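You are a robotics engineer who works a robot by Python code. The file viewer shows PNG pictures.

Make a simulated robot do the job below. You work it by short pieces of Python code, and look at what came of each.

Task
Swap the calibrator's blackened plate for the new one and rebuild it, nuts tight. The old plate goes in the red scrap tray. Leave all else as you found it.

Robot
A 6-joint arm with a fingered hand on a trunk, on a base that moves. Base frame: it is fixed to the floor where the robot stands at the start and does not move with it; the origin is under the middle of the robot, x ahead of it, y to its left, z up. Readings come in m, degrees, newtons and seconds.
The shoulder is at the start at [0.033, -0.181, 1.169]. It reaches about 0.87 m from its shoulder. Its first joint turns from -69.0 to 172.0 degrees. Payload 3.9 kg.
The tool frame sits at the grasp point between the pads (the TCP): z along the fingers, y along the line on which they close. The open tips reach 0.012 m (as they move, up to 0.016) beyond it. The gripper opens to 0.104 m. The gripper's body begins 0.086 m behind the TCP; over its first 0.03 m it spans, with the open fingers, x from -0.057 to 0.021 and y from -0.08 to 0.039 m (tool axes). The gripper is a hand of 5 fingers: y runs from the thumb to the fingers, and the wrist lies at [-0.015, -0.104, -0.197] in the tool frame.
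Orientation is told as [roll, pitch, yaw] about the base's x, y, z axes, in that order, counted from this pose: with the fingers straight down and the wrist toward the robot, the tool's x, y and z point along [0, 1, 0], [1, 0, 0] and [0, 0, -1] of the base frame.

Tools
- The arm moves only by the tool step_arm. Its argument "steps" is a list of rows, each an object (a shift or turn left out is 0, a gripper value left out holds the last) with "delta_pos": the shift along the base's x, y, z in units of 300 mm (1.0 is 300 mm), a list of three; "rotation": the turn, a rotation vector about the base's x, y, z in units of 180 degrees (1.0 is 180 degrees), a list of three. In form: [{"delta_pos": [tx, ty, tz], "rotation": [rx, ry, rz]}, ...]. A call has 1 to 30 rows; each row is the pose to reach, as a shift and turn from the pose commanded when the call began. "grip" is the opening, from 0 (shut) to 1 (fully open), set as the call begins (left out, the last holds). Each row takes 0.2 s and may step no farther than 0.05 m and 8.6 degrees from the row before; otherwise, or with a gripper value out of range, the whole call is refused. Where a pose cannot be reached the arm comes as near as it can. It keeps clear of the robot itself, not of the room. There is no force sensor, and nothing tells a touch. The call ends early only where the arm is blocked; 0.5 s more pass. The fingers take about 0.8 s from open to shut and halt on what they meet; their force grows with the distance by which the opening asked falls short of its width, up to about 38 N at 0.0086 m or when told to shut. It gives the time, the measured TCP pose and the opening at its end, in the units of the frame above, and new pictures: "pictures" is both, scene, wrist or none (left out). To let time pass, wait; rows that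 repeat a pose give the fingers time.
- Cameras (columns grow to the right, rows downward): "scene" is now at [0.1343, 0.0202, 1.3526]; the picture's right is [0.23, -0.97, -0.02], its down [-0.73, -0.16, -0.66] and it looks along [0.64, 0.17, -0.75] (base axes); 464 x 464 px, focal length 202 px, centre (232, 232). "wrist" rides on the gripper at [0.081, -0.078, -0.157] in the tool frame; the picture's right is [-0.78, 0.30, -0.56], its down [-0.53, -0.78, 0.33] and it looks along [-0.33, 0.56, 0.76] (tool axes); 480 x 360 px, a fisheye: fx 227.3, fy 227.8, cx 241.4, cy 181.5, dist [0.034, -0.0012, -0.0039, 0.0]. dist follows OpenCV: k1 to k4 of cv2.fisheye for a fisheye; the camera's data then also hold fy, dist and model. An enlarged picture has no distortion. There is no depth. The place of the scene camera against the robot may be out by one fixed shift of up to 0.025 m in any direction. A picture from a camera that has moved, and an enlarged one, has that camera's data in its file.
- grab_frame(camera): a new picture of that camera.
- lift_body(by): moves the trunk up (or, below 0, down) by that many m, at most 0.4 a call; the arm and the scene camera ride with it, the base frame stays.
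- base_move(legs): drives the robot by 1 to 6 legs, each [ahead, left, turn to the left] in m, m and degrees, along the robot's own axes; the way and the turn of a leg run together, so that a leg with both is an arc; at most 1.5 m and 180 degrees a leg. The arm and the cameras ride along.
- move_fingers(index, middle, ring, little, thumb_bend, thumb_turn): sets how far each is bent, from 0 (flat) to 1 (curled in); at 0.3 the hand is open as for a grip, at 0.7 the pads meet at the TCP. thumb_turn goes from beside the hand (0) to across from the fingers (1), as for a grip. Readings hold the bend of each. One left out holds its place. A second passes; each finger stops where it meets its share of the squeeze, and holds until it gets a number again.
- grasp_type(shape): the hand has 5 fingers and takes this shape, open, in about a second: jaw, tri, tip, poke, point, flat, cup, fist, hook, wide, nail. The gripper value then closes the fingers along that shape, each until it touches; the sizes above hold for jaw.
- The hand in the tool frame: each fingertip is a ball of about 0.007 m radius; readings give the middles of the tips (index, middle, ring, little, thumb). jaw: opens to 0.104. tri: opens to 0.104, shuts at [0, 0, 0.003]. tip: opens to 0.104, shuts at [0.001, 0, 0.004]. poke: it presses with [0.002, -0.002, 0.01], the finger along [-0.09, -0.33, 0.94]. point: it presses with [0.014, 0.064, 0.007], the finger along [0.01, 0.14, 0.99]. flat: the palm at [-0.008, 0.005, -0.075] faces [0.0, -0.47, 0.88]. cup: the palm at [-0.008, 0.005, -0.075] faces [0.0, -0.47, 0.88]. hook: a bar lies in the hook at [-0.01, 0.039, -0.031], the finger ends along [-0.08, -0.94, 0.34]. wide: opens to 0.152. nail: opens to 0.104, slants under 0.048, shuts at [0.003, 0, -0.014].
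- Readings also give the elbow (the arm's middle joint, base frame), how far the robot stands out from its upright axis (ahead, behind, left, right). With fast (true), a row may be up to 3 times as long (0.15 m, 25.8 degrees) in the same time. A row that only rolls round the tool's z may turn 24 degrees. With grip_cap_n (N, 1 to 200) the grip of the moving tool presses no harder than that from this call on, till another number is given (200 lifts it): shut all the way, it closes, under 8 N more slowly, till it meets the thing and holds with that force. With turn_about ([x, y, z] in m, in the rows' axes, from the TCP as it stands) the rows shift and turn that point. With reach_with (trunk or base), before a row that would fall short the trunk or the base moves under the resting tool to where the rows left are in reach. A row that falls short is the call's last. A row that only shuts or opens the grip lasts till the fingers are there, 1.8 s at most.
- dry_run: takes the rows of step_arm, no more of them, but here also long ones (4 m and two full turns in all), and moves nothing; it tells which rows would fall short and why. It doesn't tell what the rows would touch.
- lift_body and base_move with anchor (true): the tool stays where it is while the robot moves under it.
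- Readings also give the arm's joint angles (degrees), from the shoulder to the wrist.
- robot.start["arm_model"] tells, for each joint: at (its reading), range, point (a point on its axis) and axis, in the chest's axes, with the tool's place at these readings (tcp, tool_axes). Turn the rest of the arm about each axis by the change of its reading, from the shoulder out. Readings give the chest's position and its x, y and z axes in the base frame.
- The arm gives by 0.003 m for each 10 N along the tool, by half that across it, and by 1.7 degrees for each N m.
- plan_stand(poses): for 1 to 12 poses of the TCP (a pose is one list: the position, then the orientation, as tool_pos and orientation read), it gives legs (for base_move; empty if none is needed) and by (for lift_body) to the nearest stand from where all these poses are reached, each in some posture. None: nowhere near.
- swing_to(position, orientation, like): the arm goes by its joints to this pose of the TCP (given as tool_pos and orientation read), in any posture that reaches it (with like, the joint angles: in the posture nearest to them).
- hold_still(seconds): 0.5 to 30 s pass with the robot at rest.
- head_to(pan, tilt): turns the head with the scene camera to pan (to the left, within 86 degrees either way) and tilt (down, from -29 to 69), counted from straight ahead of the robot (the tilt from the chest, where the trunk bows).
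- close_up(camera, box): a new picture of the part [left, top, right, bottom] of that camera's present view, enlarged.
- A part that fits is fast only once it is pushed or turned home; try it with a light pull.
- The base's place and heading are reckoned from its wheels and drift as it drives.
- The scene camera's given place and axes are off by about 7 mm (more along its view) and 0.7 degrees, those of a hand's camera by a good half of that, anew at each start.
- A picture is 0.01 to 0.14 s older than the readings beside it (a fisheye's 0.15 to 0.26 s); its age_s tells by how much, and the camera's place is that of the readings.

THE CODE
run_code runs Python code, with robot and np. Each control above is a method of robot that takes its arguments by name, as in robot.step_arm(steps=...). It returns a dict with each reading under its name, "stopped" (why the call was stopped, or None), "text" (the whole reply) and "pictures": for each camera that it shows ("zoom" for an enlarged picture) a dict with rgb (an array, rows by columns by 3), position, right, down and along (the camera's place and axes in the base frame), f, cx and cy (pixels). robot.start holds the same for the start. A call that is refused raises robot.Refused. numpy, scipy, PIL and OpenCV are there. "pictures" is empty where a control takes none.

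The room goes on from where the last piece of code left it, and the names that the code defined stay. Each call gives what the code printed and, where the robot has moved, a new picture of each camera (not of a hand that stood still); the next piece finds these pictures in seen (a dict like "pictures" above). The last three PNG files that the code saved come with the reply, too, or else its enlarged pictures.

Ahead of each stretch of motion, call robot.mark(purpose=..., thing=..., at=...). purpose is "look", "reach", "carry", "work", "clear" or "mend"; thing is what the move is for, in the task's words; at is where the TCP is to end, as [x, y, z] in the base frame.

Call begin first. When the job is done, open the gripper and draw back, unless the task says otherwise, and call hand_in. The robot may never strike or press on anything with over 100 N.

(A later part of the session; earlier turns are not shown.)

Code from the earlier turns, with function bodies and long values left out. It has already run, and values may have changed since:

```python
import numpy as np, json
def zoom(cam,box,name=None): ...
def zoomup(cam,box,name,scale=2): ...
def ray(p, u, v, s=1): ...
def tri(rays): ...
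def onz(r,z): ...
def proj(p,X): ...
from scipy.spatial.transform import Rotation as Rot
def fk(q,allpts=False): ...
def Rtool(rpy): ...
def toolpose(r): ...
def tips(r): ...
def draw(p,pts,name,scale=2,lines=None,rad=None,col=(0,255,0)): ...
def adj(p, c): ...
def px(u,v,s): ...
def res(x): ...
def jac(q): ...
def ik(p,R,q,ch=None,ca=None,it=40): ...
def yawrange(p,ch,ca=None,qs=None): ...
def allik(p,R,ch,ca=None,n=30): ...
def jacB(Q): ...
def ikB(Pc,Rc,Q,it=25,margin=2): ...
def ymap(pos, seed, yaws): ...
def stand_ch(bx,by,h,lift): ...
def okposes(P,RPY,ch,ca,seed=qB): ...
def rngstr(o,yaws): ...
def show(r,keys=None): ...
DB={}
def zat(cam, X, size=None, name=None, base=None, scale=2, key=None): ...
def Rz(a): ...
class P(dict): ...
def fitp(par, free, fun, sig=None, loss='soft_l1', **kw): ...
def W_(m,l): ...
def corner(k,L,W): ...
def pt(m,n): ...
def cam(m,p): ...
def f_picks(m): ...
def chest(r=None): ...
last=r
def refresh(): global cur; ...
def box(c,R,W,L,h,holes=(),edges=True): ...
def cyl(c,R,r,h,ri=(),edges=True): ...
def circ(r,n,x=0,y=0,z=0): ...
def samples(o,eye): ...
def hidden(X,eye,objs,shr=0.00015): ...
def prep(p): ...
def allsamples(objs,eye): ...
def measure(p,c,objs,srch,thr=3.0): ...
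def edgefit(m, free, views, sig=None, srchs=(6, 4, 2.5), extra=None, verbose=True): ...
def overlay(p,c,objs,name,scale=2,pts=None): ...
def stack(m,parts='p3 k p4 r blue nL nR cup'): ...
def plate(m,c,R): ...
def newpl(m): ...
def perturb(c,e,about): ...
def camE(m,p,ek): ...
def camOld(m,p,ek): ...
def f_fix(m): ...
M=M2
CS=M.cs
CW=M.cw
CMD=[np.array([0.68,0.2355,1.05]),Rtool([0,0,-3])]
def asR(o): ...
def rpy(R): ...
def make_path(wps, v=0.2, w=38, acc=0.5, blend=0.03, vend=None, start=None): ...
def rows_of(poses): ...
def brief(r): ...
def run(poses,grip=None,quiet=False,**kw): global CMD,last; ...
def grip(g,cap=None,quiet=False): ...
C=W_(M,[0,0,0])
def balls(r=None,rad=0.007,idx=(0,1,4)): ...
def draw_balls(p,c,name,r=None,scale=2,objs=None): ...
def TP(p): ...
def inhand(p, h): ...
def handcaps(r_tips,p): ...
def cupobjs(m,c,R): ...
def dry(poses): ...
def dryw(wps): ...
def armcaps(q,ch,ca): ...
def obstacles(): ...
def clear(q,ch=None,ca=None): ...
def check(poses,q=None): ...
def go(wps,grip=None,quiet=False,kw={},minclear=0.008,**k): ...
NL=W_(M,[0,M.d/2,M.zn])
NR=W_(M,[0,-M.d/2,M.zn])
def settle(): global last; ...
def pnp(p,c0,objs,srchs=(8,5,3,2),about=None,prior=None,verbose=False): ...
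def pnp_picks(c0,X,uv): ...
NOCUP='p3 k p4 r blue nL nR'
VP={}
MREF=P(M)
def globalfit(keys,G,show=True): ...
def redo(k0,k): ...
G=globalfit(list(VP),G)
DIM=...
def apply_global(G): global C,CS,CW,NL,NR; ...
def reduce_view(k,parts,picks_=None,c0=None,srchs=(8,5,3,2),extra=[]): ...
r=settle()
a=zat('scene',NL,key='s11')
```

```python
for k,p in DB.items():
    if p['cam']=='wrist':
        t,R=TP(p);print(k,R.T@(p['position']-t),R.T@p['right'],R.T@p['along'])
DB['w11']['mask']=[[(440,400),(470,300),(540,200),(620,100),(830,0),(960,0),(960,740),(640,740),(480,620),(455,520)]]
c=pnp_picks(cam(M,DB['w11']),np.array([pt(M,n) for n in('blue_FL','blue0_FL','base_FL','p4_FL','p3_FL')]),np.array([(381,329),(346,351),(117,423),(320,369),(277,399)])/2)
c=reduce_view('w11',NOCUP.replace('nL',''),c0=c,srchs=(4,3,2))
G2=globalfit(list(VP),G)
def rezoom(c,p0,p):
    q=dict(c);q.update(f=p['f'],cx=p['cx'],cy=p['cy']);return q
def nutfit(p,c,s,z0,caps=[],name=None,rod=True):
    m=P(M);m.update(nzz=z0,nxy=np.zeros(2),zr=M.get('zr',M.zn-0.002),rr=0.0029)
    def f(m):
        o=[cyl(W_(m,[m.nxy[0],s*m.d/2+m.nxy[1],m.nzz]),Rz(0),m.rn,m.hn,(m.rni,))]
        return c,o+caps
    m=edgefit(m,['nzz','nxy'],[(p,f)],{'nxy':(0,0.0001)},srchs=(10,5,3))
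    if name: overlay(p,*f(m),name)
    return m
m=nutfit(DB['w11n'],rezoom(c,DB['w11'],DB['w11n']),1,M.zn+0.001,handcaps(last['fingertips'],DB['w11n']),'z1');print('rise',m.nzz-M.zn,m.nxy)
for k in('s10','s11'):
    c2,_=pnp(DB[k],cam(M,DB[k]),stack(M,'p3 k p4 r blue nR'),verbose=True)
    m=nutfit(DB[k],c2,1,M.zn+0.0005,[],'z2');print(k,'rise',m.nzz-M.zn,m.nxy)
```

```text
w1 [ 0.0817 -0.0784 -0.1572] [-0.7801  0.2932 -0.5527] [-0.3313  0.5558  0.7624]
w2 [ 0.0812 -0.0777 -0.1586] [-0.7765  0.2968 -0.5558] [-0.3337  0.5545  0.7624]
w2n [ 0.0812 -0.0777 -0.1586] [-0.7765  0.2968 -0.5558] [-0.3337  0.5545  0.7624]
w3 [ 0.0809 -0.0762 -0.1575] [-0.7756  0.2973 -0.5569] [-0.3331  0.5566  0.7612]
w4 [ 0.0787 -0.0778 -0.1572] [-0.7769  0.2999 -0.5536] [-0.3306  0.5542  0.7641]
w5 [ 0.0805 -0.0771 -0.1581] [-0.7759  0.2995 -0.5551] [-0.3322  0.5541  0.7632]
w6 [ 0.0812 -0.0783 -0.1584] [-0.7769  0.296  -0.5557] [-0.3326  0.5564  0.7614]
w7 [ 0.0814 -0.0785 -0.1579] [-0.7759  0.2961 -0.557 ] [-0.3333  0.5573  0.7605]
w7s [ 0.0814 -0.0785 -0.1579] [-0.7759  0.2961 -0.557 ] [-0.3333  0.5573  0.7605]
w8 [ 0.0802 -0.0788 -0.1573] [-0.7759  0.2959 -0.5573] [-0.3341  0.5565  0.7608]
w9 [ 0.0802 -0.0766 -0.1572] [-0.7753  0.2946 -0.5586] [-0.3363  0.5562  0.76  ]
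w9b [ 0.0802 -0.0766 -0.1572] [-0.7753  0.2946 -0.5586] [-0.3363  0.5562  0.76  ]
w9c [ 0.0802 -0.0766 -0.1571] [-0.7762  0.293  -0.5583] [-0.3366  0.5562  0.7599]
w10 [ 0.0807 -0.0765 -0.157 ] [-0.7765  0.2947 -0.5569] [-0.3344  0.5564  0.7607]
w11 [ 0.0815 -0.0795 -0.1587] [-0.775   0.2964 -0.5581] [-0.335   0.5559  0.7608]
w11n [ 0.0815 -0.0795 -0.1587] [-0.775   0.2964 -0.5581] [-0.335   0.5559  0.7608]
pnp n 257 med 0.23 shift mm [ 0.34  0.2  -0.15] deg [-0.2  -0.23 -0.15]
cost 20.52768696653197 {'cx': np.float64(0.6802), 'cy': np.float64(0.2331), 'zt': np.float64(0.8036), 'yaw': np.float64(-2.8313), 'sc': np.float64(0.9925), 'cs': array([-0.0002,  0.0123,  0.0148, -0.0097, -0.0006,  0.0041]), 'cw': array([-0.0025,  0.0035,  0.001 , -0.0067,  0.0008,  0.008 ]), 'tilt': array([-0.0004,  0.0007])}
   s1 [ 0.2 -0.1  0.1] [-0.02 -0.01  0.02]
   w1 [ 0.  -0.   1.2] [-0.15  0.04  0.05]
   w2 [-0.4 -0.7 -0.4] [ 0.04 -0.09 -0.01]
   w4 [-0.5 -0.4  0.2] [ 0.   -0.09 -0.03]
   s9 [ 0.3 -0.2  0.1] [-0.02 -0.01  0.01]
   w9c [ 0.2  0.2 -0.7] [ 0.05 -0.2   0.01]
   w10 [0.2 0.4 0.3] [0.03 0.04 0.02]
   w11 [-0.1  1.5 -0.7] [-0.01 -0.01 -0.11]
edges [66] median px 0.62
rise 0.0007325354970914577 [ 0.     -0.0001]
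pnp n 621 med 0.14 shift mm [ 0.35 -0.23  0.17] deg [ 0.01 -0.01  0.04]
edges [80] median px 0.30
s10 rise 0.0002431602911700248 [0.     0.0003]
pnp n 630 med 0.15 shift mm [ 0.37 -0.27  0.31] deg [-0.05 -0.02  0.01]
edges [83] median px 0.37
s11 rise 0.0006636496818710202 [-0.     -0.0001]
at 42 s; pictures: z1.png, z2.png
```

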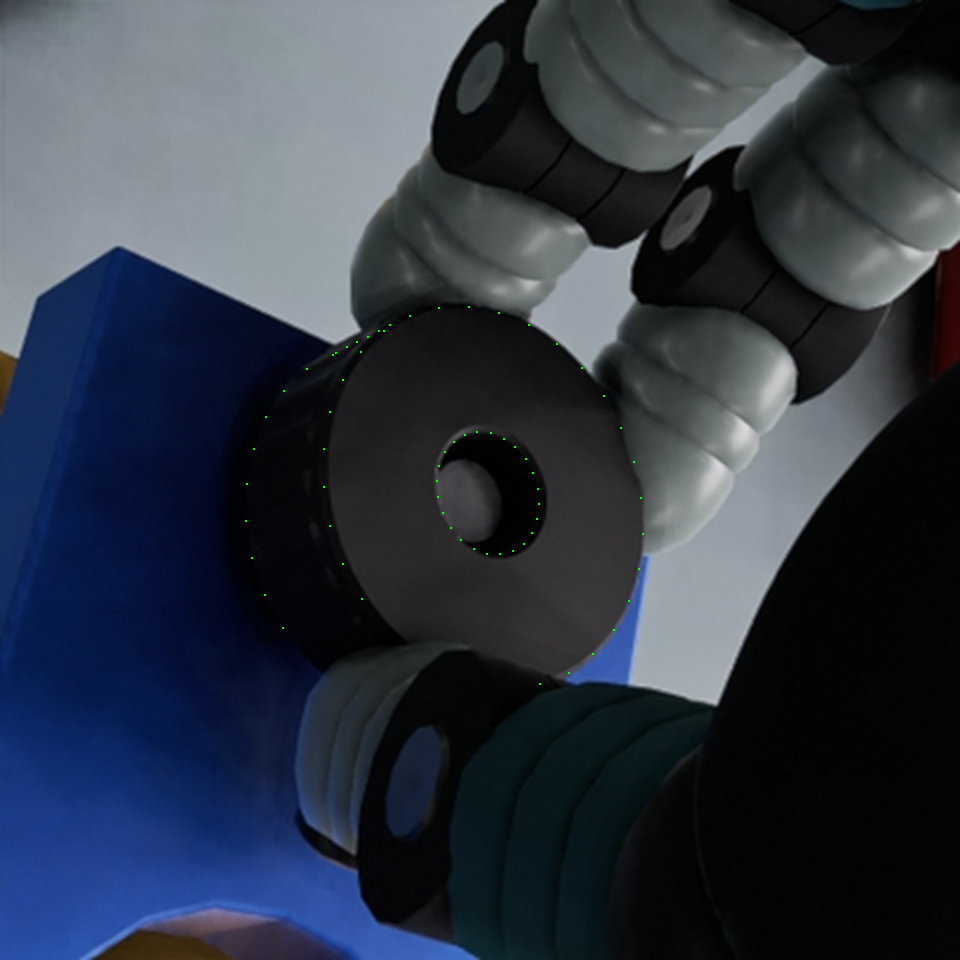

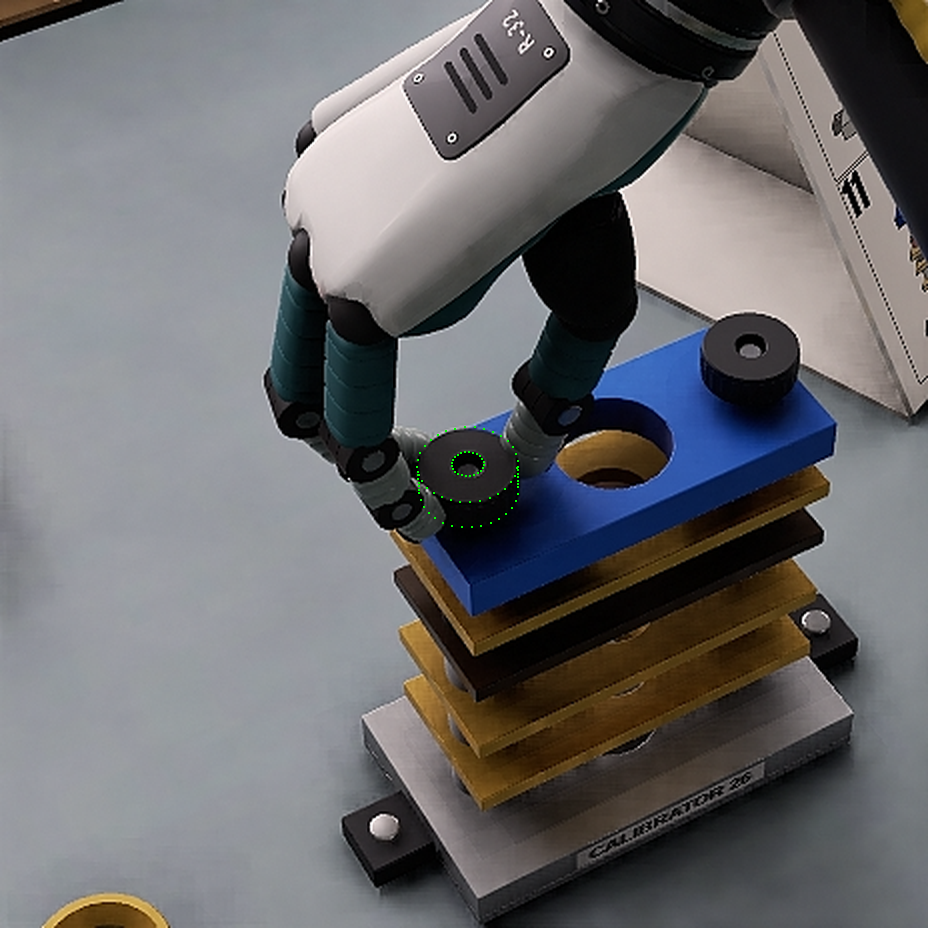

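```python
G=G2;apply_global(G)
good=[p for k,p in DB.items() if p['cam']=='wrist' and k in('w1','w2','w3','w4','w5','w6','w7','w8','w9c','w10','w11')]
CIT_p=np.mean([TP(p)[1].T@(p['position']-TP(p)[0]) for p in good],0)
CIT_R=Rot.from_matrix(np.array([TP(p)[1].T@np.array([p['right'],p['down'],p['along']]).T for p in good])).mean().as_matrix();print(CIT_p)
def tool_of(c,adjusted=True):
    # the tool's pose that goes with a wrist camera pose
    Rc=np.array([c['right'],c['down'],c['along']]).T;U,_,Vt=np.linalg.svd(Rc);Rc=U@Vt
    pc,Ri=(CIT_p+CIT_R@M.cw[:3],CIT_R@Rot.from_rotvec(M.cw[3:]).as_matrix()) if adjusted else (CIT_p,CIT_R)
    R=Rc@Ri.T;return np.array(c['position'])-R@pc,R
def TP(p):
    return tool_of(p,False) if p['cam']=='wrist' else (p['tool'][0],Rtool(p['tool'][1]))
def nut_height(s,z0,parts,name=None):
    N=W_(M,[0,s*M.d/2,M.zn]);a=zat('scene',(N+C+[0,0,0.12])/2)
    c2,_=pnp(a,cam(M,a),stack(M,parts),srchs=(5,3,2),prior=np.r_[[0.002]*3,[0.002]*3])
    m=P(M);m.update(nzz=M.zn+z0,nxy=np.zeros(2))
    f=lambda m:(c2,[cyl(W_(m,[m.nxy[0],s*m.d/2+m.nxy[1],m.nzz]),Rz(0),m.rn,m.hn,(m.rni,))])
    m=edgefit(m,['nzz','nxy'],[(a,f)],{'nxy':(0,0.0001)},srchs=(5,3,2),verbose=False)
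    if name: overlay(a,*f(m),name)
    return m.nzz-M.zn
Y0,Y1=-93,80
def roll_to(y,grip=None,w=75,z=None):
    p=CMD[0].copy()
    return run(make_path([(p,y)],w=w),grip=grip,quiet=True)
def stroke(N,y,z0,z1,cap=20,w=41,wait=2):
    p0=np.array([N[0],N[1],z0]);pre=[(CMD[0]+(p0-CMD[0])*min(1,(i+1)),CMD[1]) for i in range(wait)]
    return run(pre+make_path([([N[0],N[1],z1],y)],w=w,start=(p0,CMD[1])),grip=0,quiet=True,grip_cap_n=cap)
rise=0.0006;ZG=0.9618
for i in range(2):
    r=roll_to(Y0,grip=0.40);brief(r)
    r=stroke(NL,Y1,ZG+rise,ZG+rise+0.0012);brief(r);print(r['fingertips'])
    rise=nut_height(1,rise+0.0006,'p3 k p4 r blue nR','z2');print('rise',round(rise,5))
a=zat('wrist',NL,size=80,name='z3')
```

```text
C [0.6802 0.2331 0.8036] NL [0.6825 0.2792 0.9643] NR [0.678  0.1869 0.9643]
[ 0.0807 -0.0778 -0.1577]
time: 45.1
tool_pos: [0.6819, 0.2779, 0.9613]
orientation: [0.4, -0.2, -58.6]
gripper_width: 0.0425
shape: tri
bend: [0.53, 0.54, 0.95, 0.96, 0.53, 1.0]
fingertips: [[0.0092, 0.0278, 0.0036], [-0.0091, 0.0282, 0.004], [-0.0254, -0.0068, -0.0558], [-0.0356, -0.0082, -0.0618], [0.0, -0.0288, 0.0034]]
joint angles: [20.4, -9.7, 0.0, 103.1, -40.8, -97.7, 44.5]
elbow: [0.3637, 0.4286, 0.9959]
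out of reach, approached as far as the arm can: row 11 (row 11: the arm would meet the robot's body; short by 0.0 m and 5.0 degrees)
joints allow a turn about the tool's z of: [40.0, -140.0]
trunk travel left (down, up): [-0.395, 0.062]
robot x, y, heading: [0.2118, 0.5516, -0.8]
stands out: [0.518, 0.307, 0.284, 0.33]
chest position: [0.1861, 0.5517, 1.2928]
chest axes: [[0.9998, -0.0161, -0.0123], [0.0161, 0.9999, 0.0016], [0.0122, -0.0018, 0.9999]]
head pan, tilt: [-31.9, 48.0]
Traceback (most recent call last):
  File "code40", line 30, in <module>
    r=roll_to(Y0,grip=0.40);brief(r)
  File "code40", line 24, in roll_to
    return run(make_path([(p,y)],w=w),grip=grip,quiet=True)
  File "code21", line 45, in run
    print(r['text']);CMD=[np.array(r['tool_pos']),Rtool(r['orientation'])];raise RuntimeError('stopped')
                                                                           ^^^^^^^^^^^^^^^^^^^^^^^^^^^^^
RuntimeError: stopped
at 45 s; pictures: scene, wrist
```

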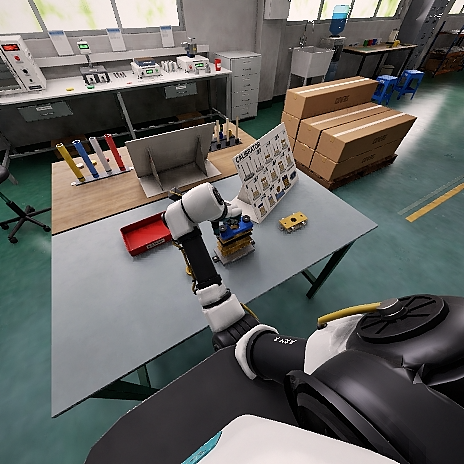

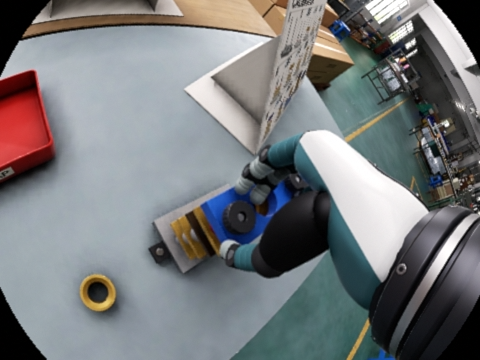

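```python
print(CMD[0],rpy(CMD[1]))
for dy in (0.01,0.005,0,-0.005,-0.01,-0.02):
    Pq=NL+[0,dy,-0.002]
    print(dy,dryw([(Pq,y) for y in list(range(-58,-96,-4))+list(range(-90,0,8))])[:140])
ch,ca=chest()
for h in (0,4,6,8):
    Rh=Rz(h);b=np.array([0.2118,0.5516,0]);ch2=b+Rh@(ch-b);ca2=Rh@ca
    out=[]
    for N in (NL,NR):
        ys=np.arange(-110,101,5);o,Q=okposes([N-[0,0,0.001]]*len(ys),[[0,0,y] for y in ys],ch2,ca2);out.append((int(ys[o].min()),int(ys[o].max()),int(o.sum()),round(Q[o,1].min(),1)))
    o,Q=okposes([[0.665,-0.069,0.825]],[[0,0,-3]],ch2,ca2)
    print(h,out,o,Q.round(0))
```

```text
[0.6819 0.2779 0.9613] [  0.4  -0.2 -58.6]
0.01 would fall short: row 1, 2, 3, 4, 5, 6, 7, 8, 9, 10, 11, 12, 13, 14, 15, 16, 17 (row 1: the arm would meet the robot's body; short by 0.009 
0.005 would fall short: row 1, 2, 3, 4, 5, 6, 7, 8, 9, 10, 11, 12, 13, 14, 15, 16 (row 1: the arm would meet the robot's body; short by 0.004 m an
0 every row is in reach
-0.005 every row is in reach
-0.01 every row is in reach
-0.02 every row is in reach
0 [(-90, 80, 35, np.float64(-10.3)), (-90, 85, 36, np.float64(4.4))] [ True] [[ 24.  46.   0.  50.  61. -52. -33.]]
4 [(-85, 90, 36, np.float64(-5.4)), (-80, 90, 35, np.float64(11.2))] [ True] [[ 15.  52.   0.  55.  68. -48. -29.]]
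6 [(-80, 95, 36, np.float64(-2.7)), (-80, 95, 36, np.float64(14.4))] [ True] [[  9.  55.   0.  57.  72. -45. -27.]]
8 [(-75, 95, 35, np.float64(0.2)), (-75, 95, 29, np.float64(18.8))] [ True] [[  4.  58.   0.  58.  77. -42. -26.]]
at 45 s; pictures: scene, wrist
```

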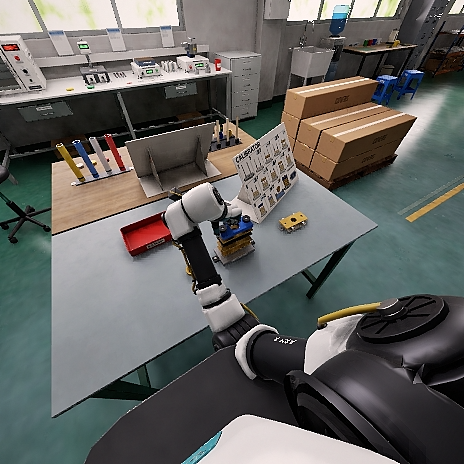

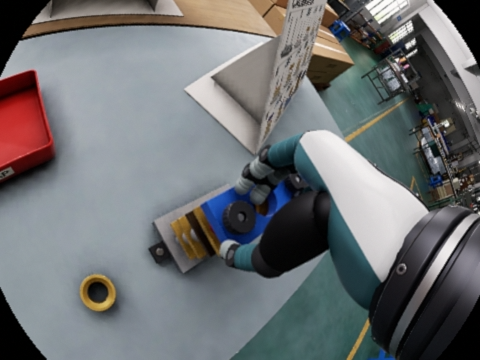

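```python
robot.mark(purpose='mend',thing='room for the elbow at the left nut',at=[float(x) for x in CMD[0]])
r=robot.base_move(legs=[[0,0,4.0]],anchor=True);show(r);last=r
r=settle();brief(r)
refresh()
a=zat('wrist',NL-[0,0,0.03],size=190,key='w12');draw_balls(a,cam(M,a),'z1',objs=stack(M,NOCUP)+handcaps(last['fingertips'],a))
a=zat('scene',C+[0,0,0.09],key='s12');draw_balls(a,cam(M,a),'z2',objs=stack(M,NOCUP))
```

```text
time: 46.3
tool_pos: [0.6823, 0.2782, 0.9614]
orientation: [0.3, 0.0, -58.6]
gripper_width: 0.0425
shape: tri
bend: [0.53, 0.54, 0.95, 0.96, 0.53, 1.0]
fingertips: [[0.0092, 0.0278, 0.0036], [-0.0091, 0.0282, 0.004], [-0.0254, -0.0068, -0.0558], [-0.0356, -0.0082, -0.0618], [0.0, -0.0288, 0.0034]]
joint angles: [18.5, -4.2, 0.0, 106.5, -37.1, -101.4, 47.3]
elbow: [0.3665, 0.4069, 0.988]
trunk travel left (down, up): [-0.395, 0.062]
robot x, y, heading: [0.2086, 0.5527, 3.1]
stands out: [0.496, 0.306, 0.285, 0.364]
chest position: [0.1882, 0.5499, 1.2924]
chest axes: [[0.9984, 0.0553, -0.0121], [-0.0553, 0.9985, 0.0021], [0.0121, -0.0014, 0.9999]]
head pan, tilt: [-31.9, 48.0]
t 46.8 pos [0.6822, 0.2781, 0.9615] rpy [0.3, -0.1, -58.6] w 0.0425 q [18.5, -4.3, 0.0, 106.5, -37.1, -101.4, 47.3] stopped None
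at 47 s; pictures: scene, wrist, z1.png, z2.png
```

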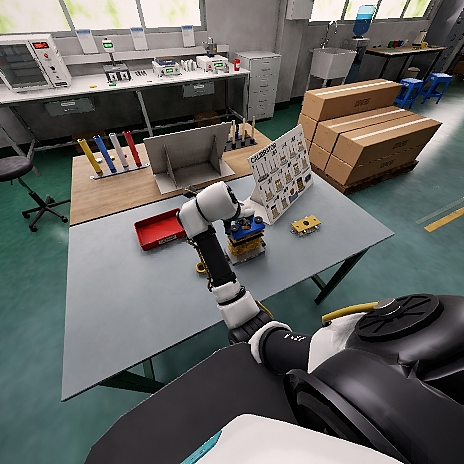

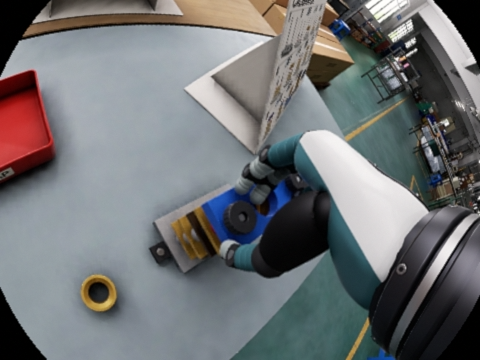

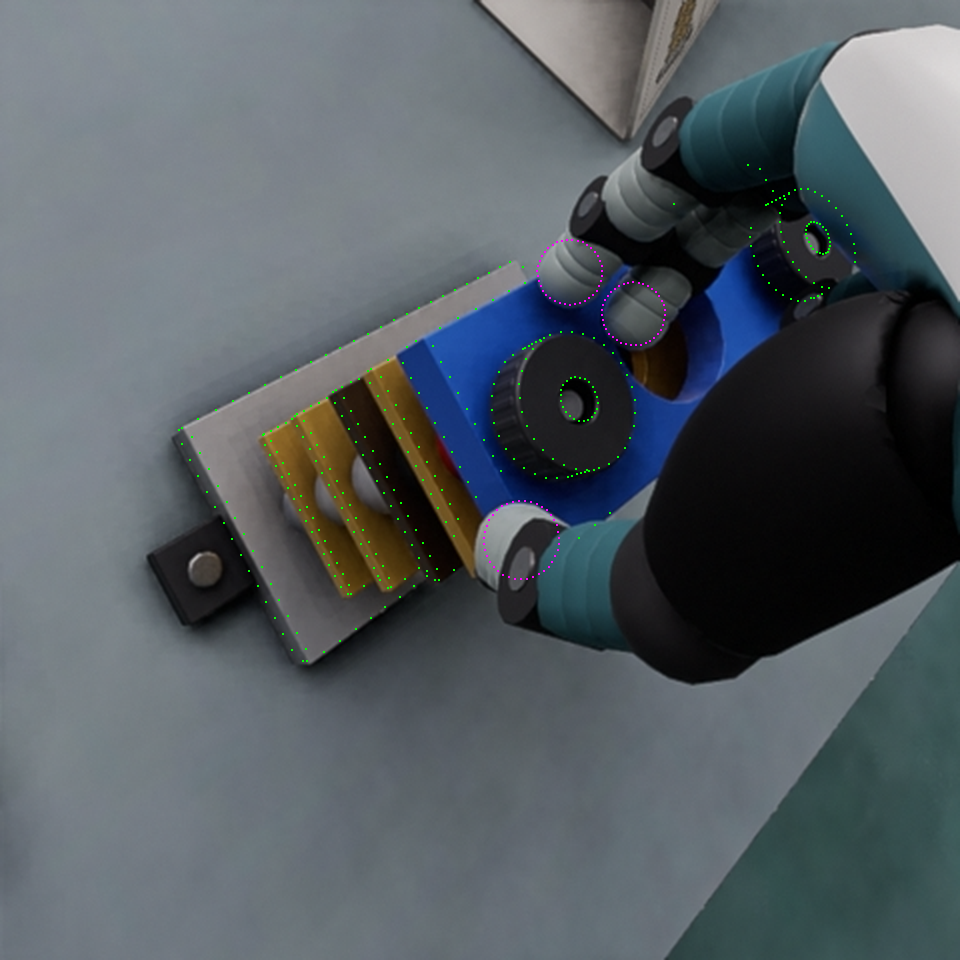

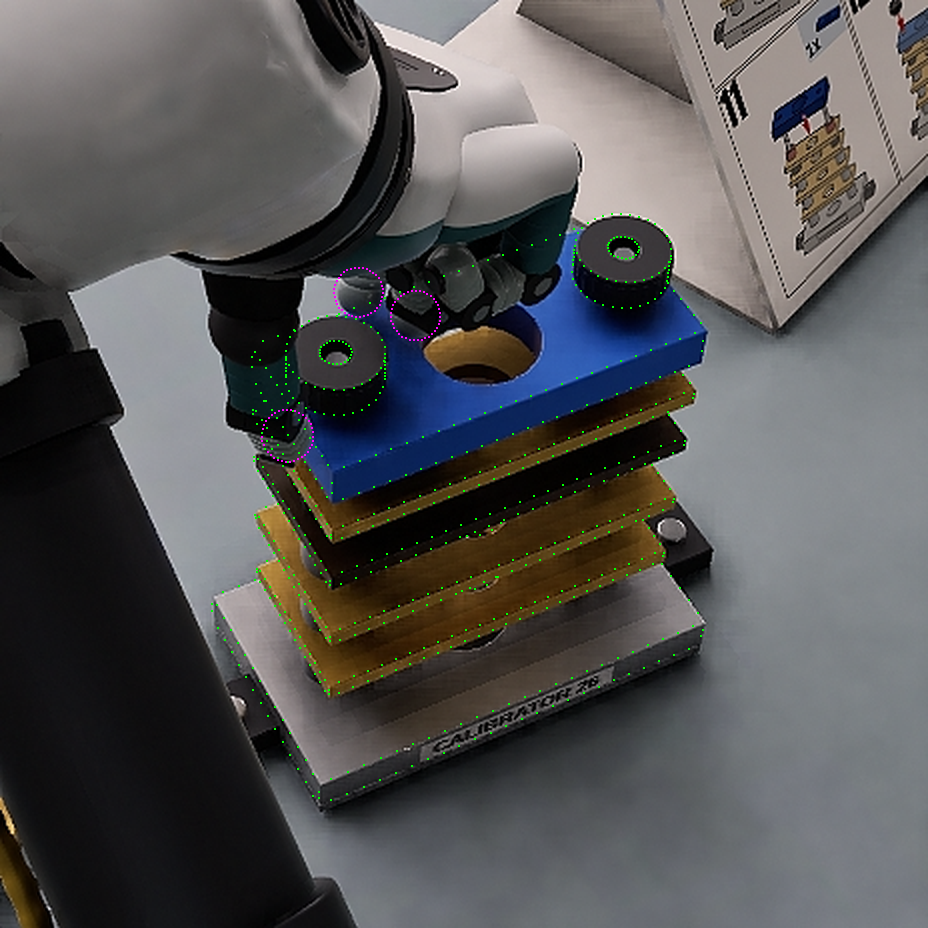

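```python
def hand_mask_caps(p,tipsr=None):
    o=handcaps(tipsr or last['fingertips'],p);t,R=TP(p);f=lambda x:t+R@np.array(x);T=np.array(tipsr or last['fingertips'])
    for i in (0,1): o.append(dict(k='cap',a=f(T[i]+[0,0.02,-0.025]),b=f([T[i][0],0.035,-0.085]),r=0.011))
    o.append(dict(k='cap',a=f([-0.01,0.02,-0.09]),b=f([-0.01,-0.05,-0.13]),r=0.033))
    return o
def locate(parts,key=None,at=None,size=190,name=None,extra=[]):
    a=zat('wrist',C+[0,0,0.11] if at is None else at,size=size,key=key)
    objs=stack(M,parts)+hand_mask_caps(a)+extra
    c,X=pnp(a,cam(M,a),objs,srchs=(8,5,3,2),prior=np.r_[[0.003]*3,[0.005]*3],verbose=True)
    if key:
        X=X[np.linspace(0,len(X)-1,14).astype(int)];VP[key]=((X-W_(M,[0,0,0]))@Rz(M.yaw)/G.sc,proj(c,X))
    if name: overlay(a,c,objs,name)
    t,R=tool_of(c);t2,R2=TP(a)
    print('tool by stack',t,rpy(R).round(2),'| by camera reading',t2,rpy(R2).round(2),'| cmd',CMD[0],rpy(CMD[1]).round(2))
    return a,c,t,R
a,c,t,R=locate('p3 k p4 r blue nR','w12',NL-[0,0,0.03],name='z1')
CMD=[(t+TP(a)[0])/2,Rot.from_matrix([R,TP(a)[1]]).mean().as_matrix()]
Y0,Y1=-86,86
print(dryw([(NL-[0,0,0.002],y) for y in list(range(-60,-89,-7))+list(range(-86,90,8))+[89]]))
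robot.mark(purpose='work',thing='left nut (unscrew)',at=[NL[0],NL[1],0.975])
r=go([([NL[0],NL[1],ZG+rise],Y0)],w=41)
for i in range(3):
    if i: r=roll_to(Y0,grip=0.40);brief(r)
    r=stroke(NL,Y1,ZG+rise,ZG+rise+0.0012);brief(r);print(r['fingertips'])
    rise=nut_height(1,rise+0.0006,'p3 k p4 r blue nR','z2');print('rise',round(rise,5))
a=zat('wrist',NL,size=80,name='z3')
```

```text
pnp n 243 med 0.30 shift mm [ 0.07 -0.85  0.46] deg [-0.09  0.04 -0.2 ]
tool by stack [0.6826 0.2792 0.962 ] [  0.2   -0.08 -58.87] | by camera reading [0.6823 0.2799 0.9616] [  0.29  -0.02 -58.67] | cmd [0.6819 0.2779 0.9613] [  0.4  -0.2 -58.6]
every row is in reach
t 48.4 pos [0.6837, 0.2784, 0.9647] rpy [0.1, -0.1, -86.0] w 0.0425 q [25.3, -5.7, 0.0, 94.4, -46.5, -111.8, 70.6] stopped None
t 54.8 pos [0.6836, 0.2798, 0.9626] rpy [0.1, -0.4, 86.2] w 0.019 q [26.5, 32.9, 0.0, 97.3, 73.8, -108.6, -61.3] stopped None
[[0.0097, 0.015, 0.0044], [-0.0083, 0.0156, 0.0039], [-0.025, -0.0054, -0.0649], [-0.0372, -0.0065, -0.0717], [0.0002, -0.0191, 0.0027]]
rise 0.00129
t 58.0 pos [0.6835, 0.2781, 0.9644] rpy [0.4, 0.0, -85.9] w 0.0414 q [25.2, -5.7, 0.0, 94.8, -46.5, -111.8, 70.4] stopped None
t 64.2 pos [0.6834, 0.2804, 0.9648] rpy [0.2, -0.4, 86.4] w 0.0163 q [26.8, 32.9, 0.0, 97.0, 74.0, -108.8, -61.4] stopped None
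[[0.0095, 0.0153, 0.0036], [-0.0081, 0.0155, 0.0038], [-0.0252, -0.0042, -0.0662], [-0.0368, -0.006, -0.0697], [0.0, -0.0196, 0.0036]]
rise 0.00178
t 67.4 pos [0.6835, 0.2783, 0.9647] rpy [0.4, -0.1, -86.2] w 0.0423 q [25.4, -5.9, 0.0, 94.6, -46.8, -112.0, 70.5] stopped None
t 73.6 pos [0.6832, 0.2788, 0.9646] rpy [0.3, -0.1, 86.2] w 0.0189 q [26.7, 32.8, 0.0, 97.4, 73.6, -108.9, -61.0] stopped None
[[0.0092, 0.0166, 0.004], [-0.0095, 0.0158, 0.003], [-0.0251, -0.0041, -0.0658], [-0.0378, -0.0057, -0.0696], [-0.0009, -0.0174, 0.002]]
rise 0.00246
at 74 s; pictures: scene, wrist, z1.png, z2.png, z3.png
```

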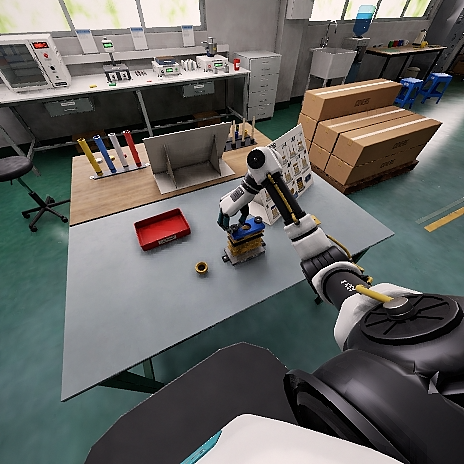

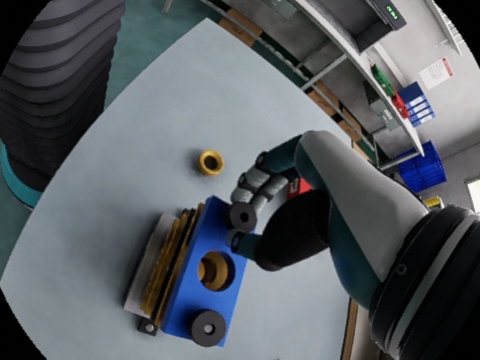

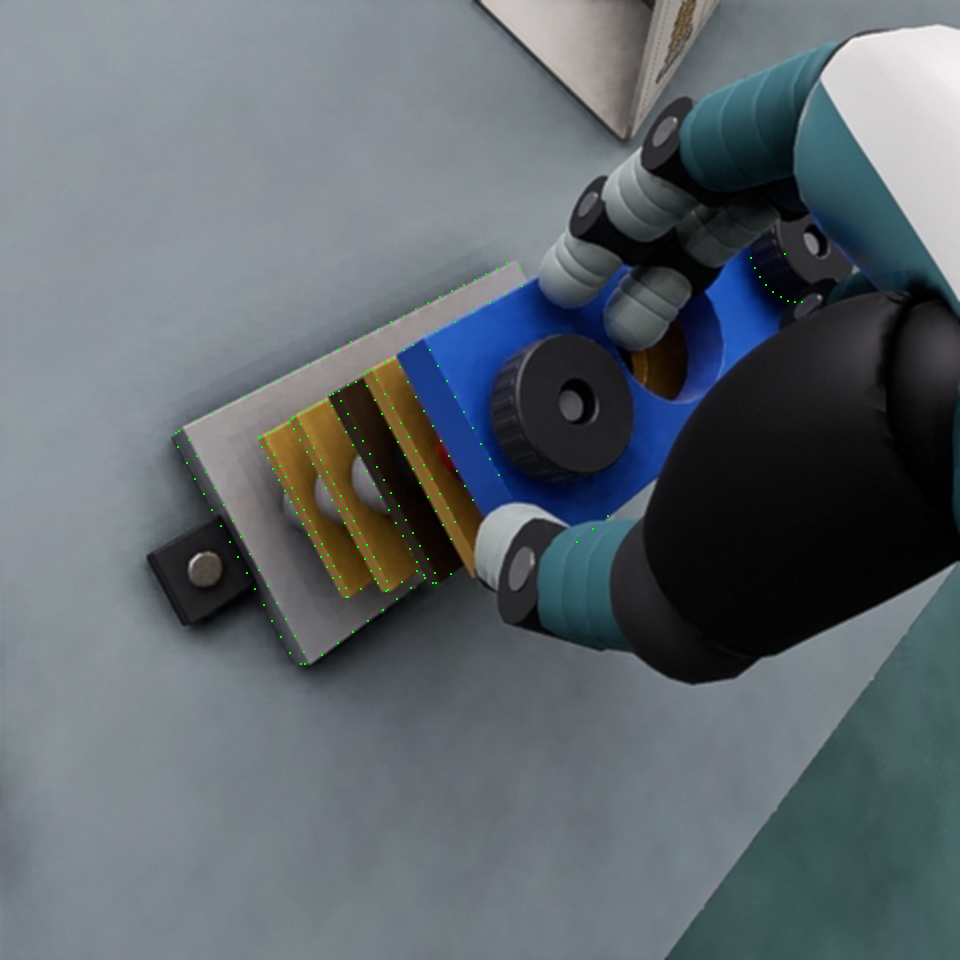

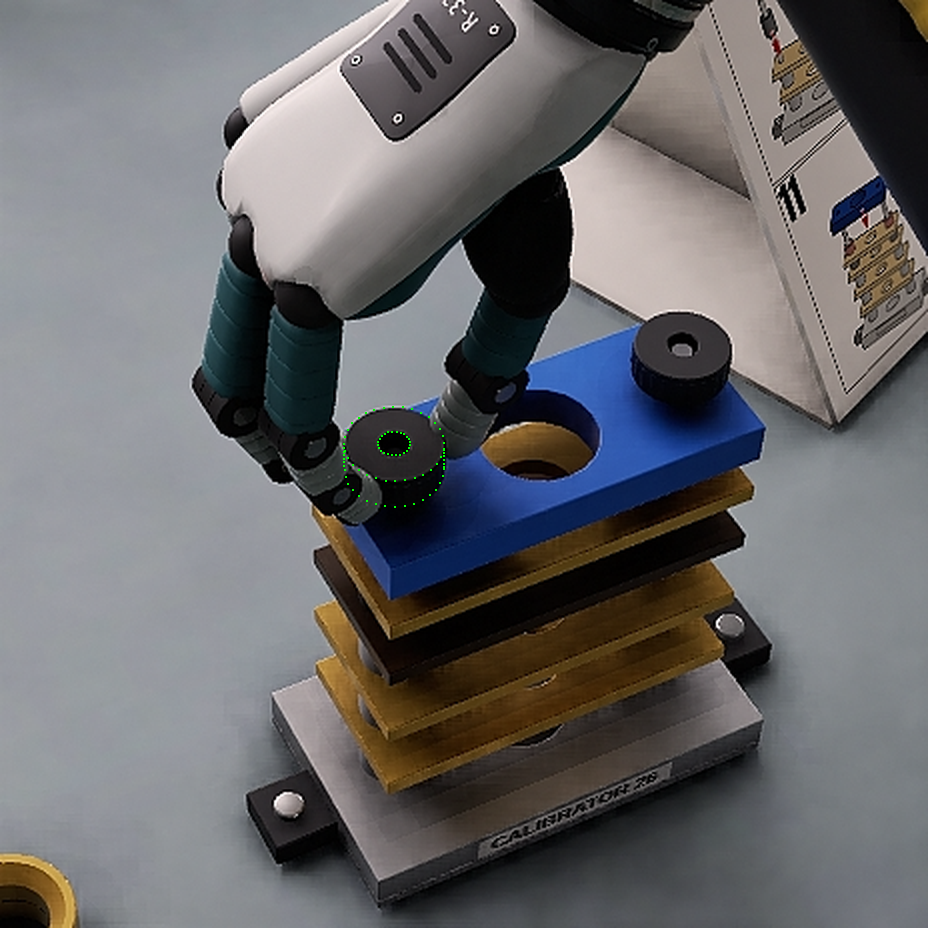

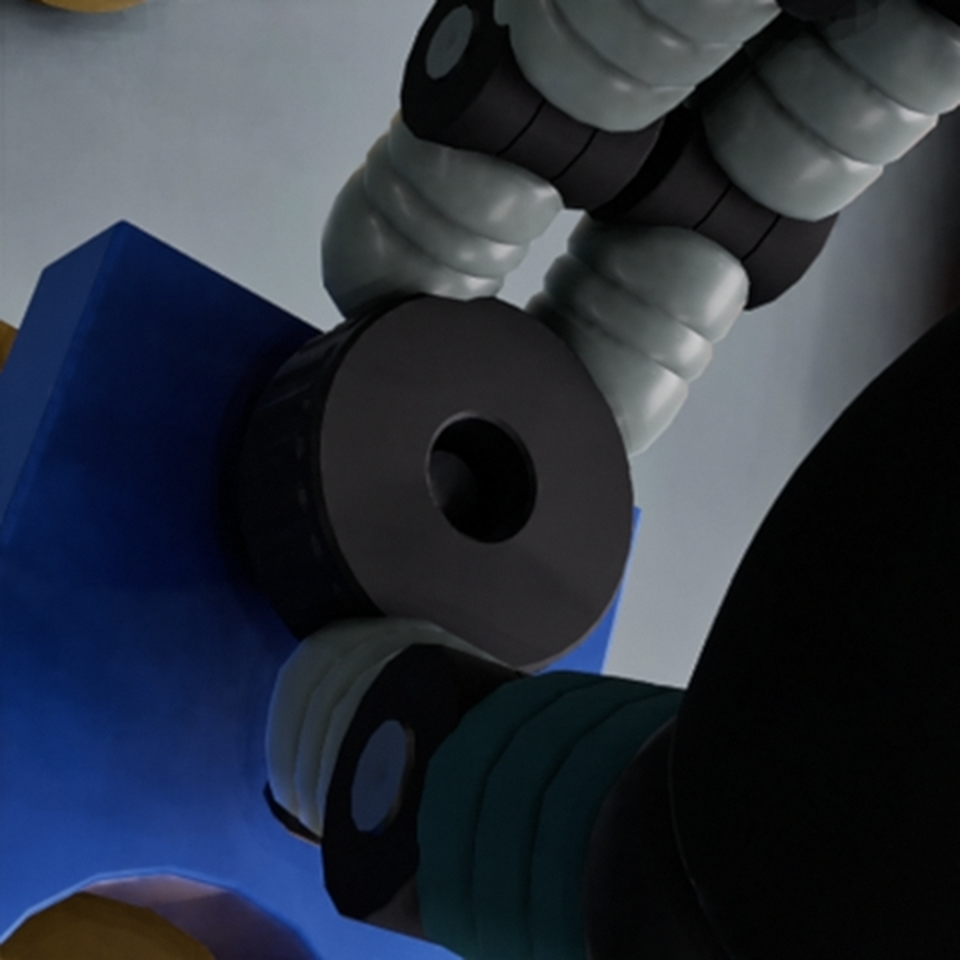

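```python
def unscrew(N,s,parts,rise,n,first_open=True):
    for i in range(n):
        if i or first_open: roll_to(Y0,grip=0.40)
        r=stroke(N,Y1,ZG+rise-0.0003,ZG+rise+0.0022)
        new=nut_height(s,rise+0.0008,parts,'z2');print('t',r['time'],'pos',r['tool_pos'],'w',r['gripper_width'],'rise %.2f (+%.2f)'%(new*1000,(new-rise)*1000))
        d=new-rise;rise=new
        if d>0.00105 or d<0.0002: break
    return rise
rise=unscrew(NL,1,'p3 k p4 r blue nR',rise,6)
a=zat('wrist',NL+[0,0,rise],size=80,name='z3')
```

```text
t 83.0 pos [0.6836, 0.2789, 0.966] w 0.0163 rise 3.00 (+0.54)
t 91.6 pos [0.6826, 0.279, 0.9664] w 0.018 rise 3.51 (+0.51)
t 100.2 pos [0.6831, 0.2801, 0.9668] w 0.0178 rise 4.01 (+0.50)
t 109.0 pos [0.6834, 0.2796, 0.9669] w 0.0173 rise 4.65 (+0.64)
t 117.6 pos [0.6832, 0.2782, 0.9686] w 0.0193 rise 6.07 (+1.42)
at 118 s; pictures: scene, wrist, z2.png, z3.png
```

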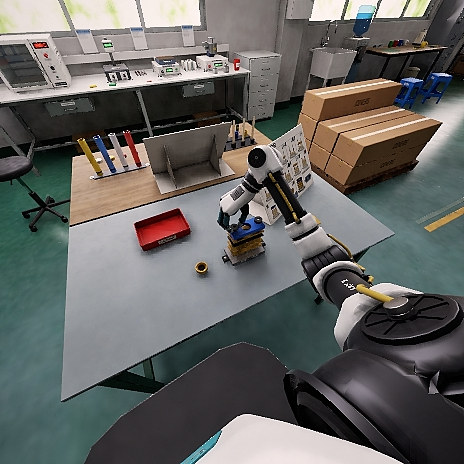

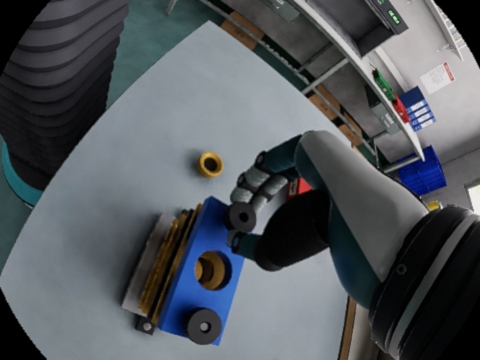

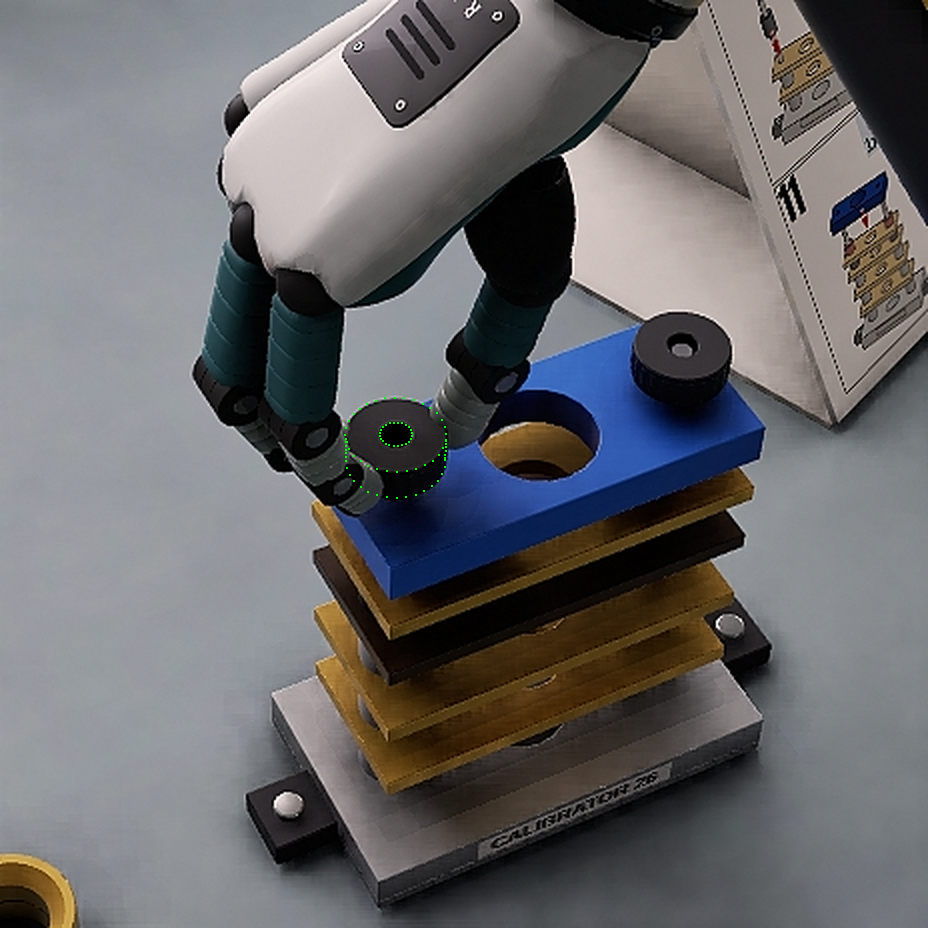

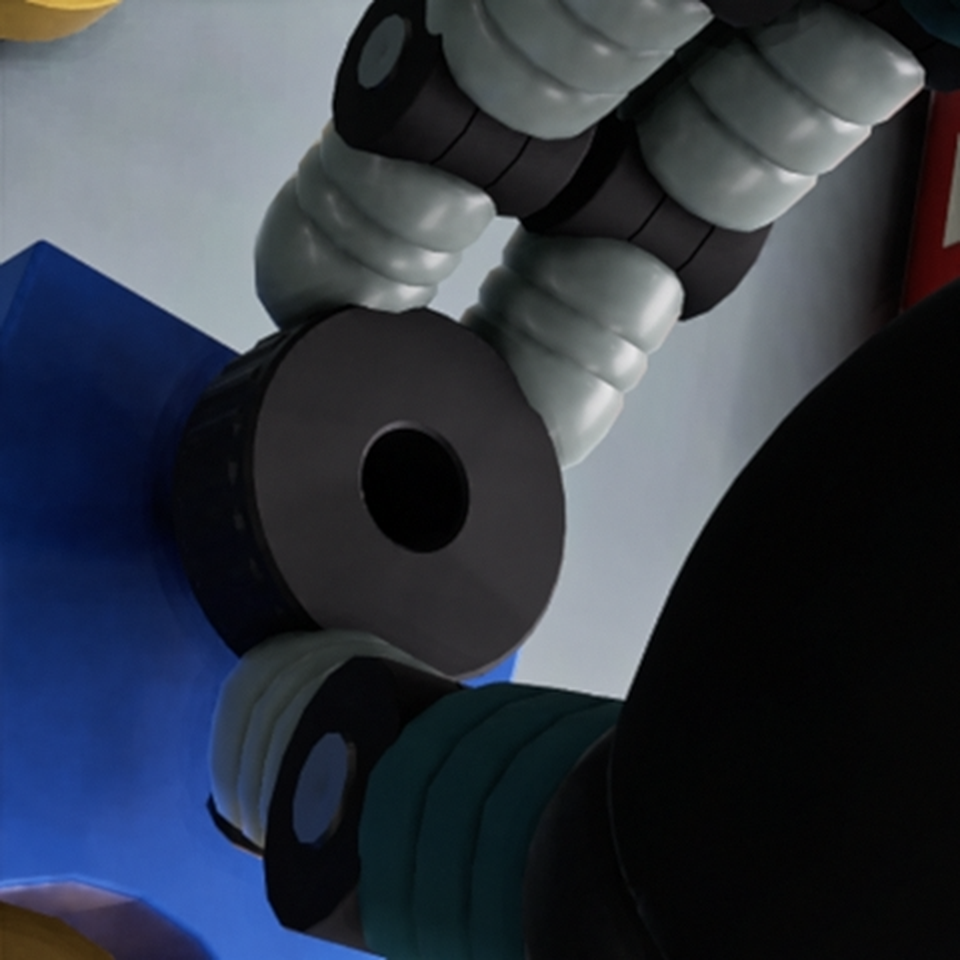

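```python
NUTL_SPOT=np.array([0.615,0.385])
robot.mark(purpose='carry',thing='left nut',at=[NUTL_SPOT[0],NUTL_SPOT[1],0.817])
r=go([(CMD[0]+[0,0,0.005],86,0.02)])
print('rise',nut_height(1,rise+0.005,'p3 k p4 r blue nR','z2'))
for x,y,yw in [(0.615,0.385,45),(0.615,0.385,55),(0.605,0.37,45),(0.60,0.36,50)]:
    w=[([NL[0],NL[1],0.992],78),([x+0.01,y-0.015,0.985],yw+5),([x,y,0.88],yw),([x,y,0.815],yw)]
    ps=make_path(w,blend=[0.008,0.04,0.01]);print(x,y,yw,dry(ps)[:80],check(ps))
```

```text
t 118.3 pos [0.6827, 0.2786, 0.9734] rpy [-0.1, -0.3, 86.0] w 0.0193 q [27.1, 33.6, 0.0, 98.2, 74.7, -108.9, -59.9] stopped None
rise 0.010242694758193338
0.615 0.385 45 every row is in reach {'margin': 7.3, 'maxstep': 11.0, 'n': 11, 'q': [-4.0, 8.0, 0.0, 114.0, 31.0, -79.0, -37.0], 'stack': (0.034, 'palm'), 'table': (0.058, 'palm'), 'card': (0.102, 'wrist')}
0.615 0.385 55 every row is in reach {'margin': 7.2, 'maxstep': 11.0, 'n': 10, 'q': [-1.0, 11.0, 0.0, 112.0, 38.0, -83.0, -45.0], 'stack': (0.027, 'palm'), 'table': (0.058, 'palm'), 'card': (0.102, 'wrist')}
0.605 0.37 45 every row is in reach {'margin': 7.3, 'maxstep': 10.6, 'n': 11, 'q': [-6.0, 12.0, 0.0, 115.0, 34.0, -78.0, -35.0], 'stack': (0.03, 'palm'), 'table': (0.058, 'palm'), 'card': (0.102, 'wrist')}
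0.6 0.36 50 every row is in reach {'margin': 7.1, 'maxstep': 10.4, 'n': 11, 'q': [-6.0, 16.0, 0.0, 115.0, 40.0, -78.0, -39.0], 'stack': (0.026, 'palm'), 'table': (0.058, 'palm'), 'card': (0.101, 'wrist')}
at 118 s; pictures: scene, wrist, z2.png
```

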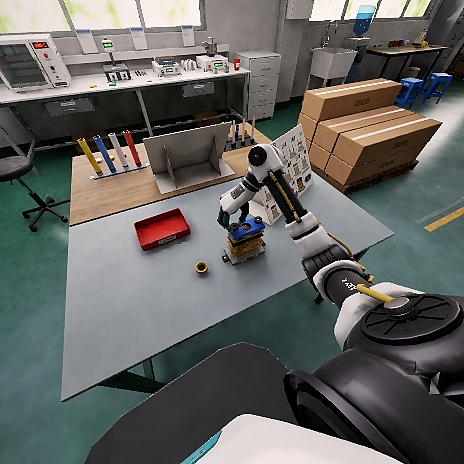

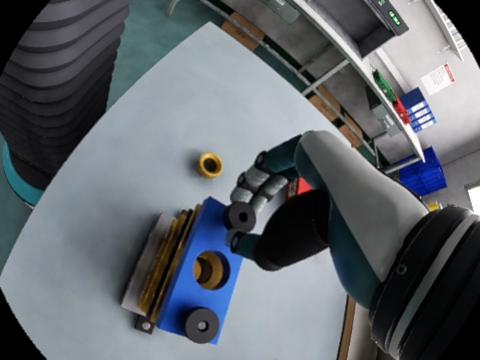

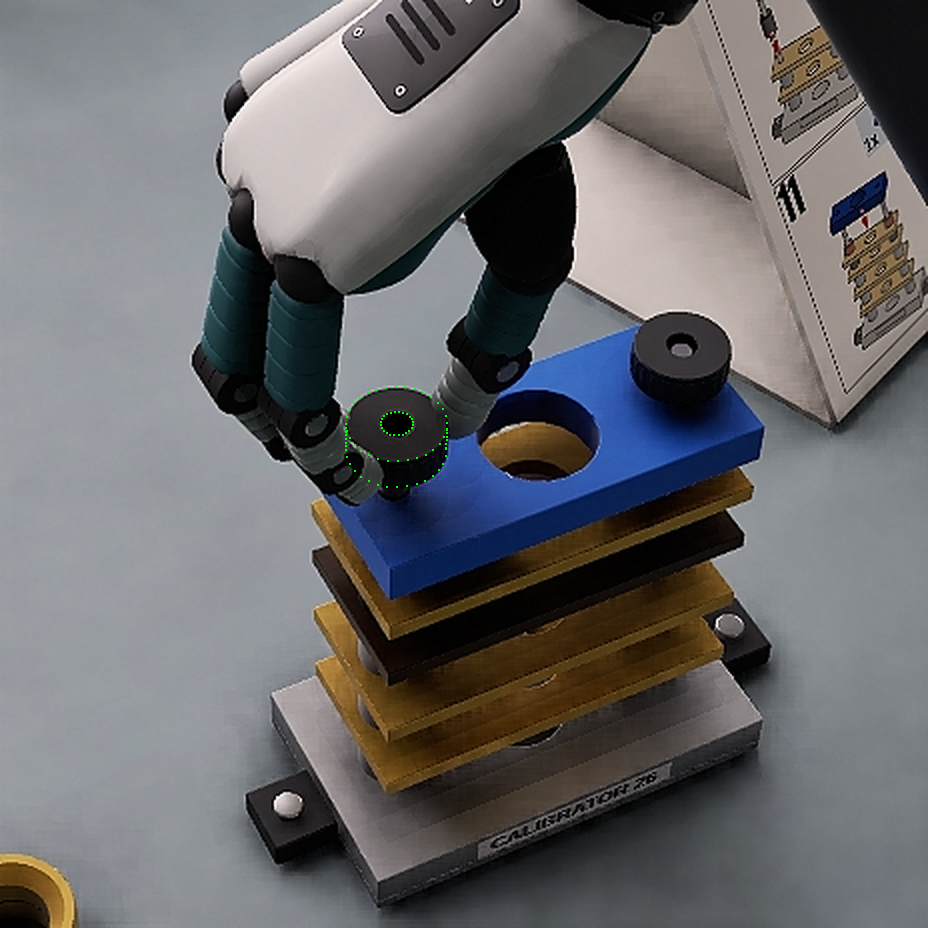

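```python
NUTL_SPOT=S=np.array([0.605,0.37]);NUTL_YAW=45
robot.mark(purpose='carry',thing='left nut',at=[S[0],S[1],0.8165])
r=go([([NL[0],NL[1],0.992],82,0.08),([S[0]+0.01,S[1]-0.015,0.985],50),([S[0],S[1],0.88],45),([S[0],S[1],0.828],45),([S[0],S[1],0.8165],45,0.03)],blend=[0.006,0.04,0.01,0.004])
refresh();a=zat('wrist',[S[0],S[1],0.815],size=120,name='z1',key='wn1')
robot.mark(purpose='clear',thing='left nut',at=[S[0],S[1],0.86])
r=grip(0.40)
refresh();a=zat('wrist',[S[0],S[1],0.815],size=120,name='z2',key='wn2')
a=zat('scene',NL,name='z3',key='s13')
```

```text
t 122.1 pos [0.6051, 0.3694, 0.816] rpy [0.2, 0.1, 45.5] w 0.0193 q [-5.6, 11.9, 0.0, 115.4, 34.1, -78.6, -35.4] stopped None
t 123.6 pos [0.6052, 0.3693, 0.8161] rpy [0.2, 0.1, 45.5] w 0.0436 q [-5.6, 11.9, 0.0, 115.4, 34.1, -78.6, -35.4] stopped None
   tips [[0.008, 0.0273, 0.0035], [-0.0086, 0.0285, 0.0043], [-0.0244, -0.0058, -0.0565], [-0.0374, -0.0071, -0.063], [-0.0001, -0.0302, 0.0018]] bend [0.54, 0.54, 0.95, 0.97, 0.51, 1.0]
at 124 s; pictures: scene, wrist, z1.png, z2.png, z3.png
```

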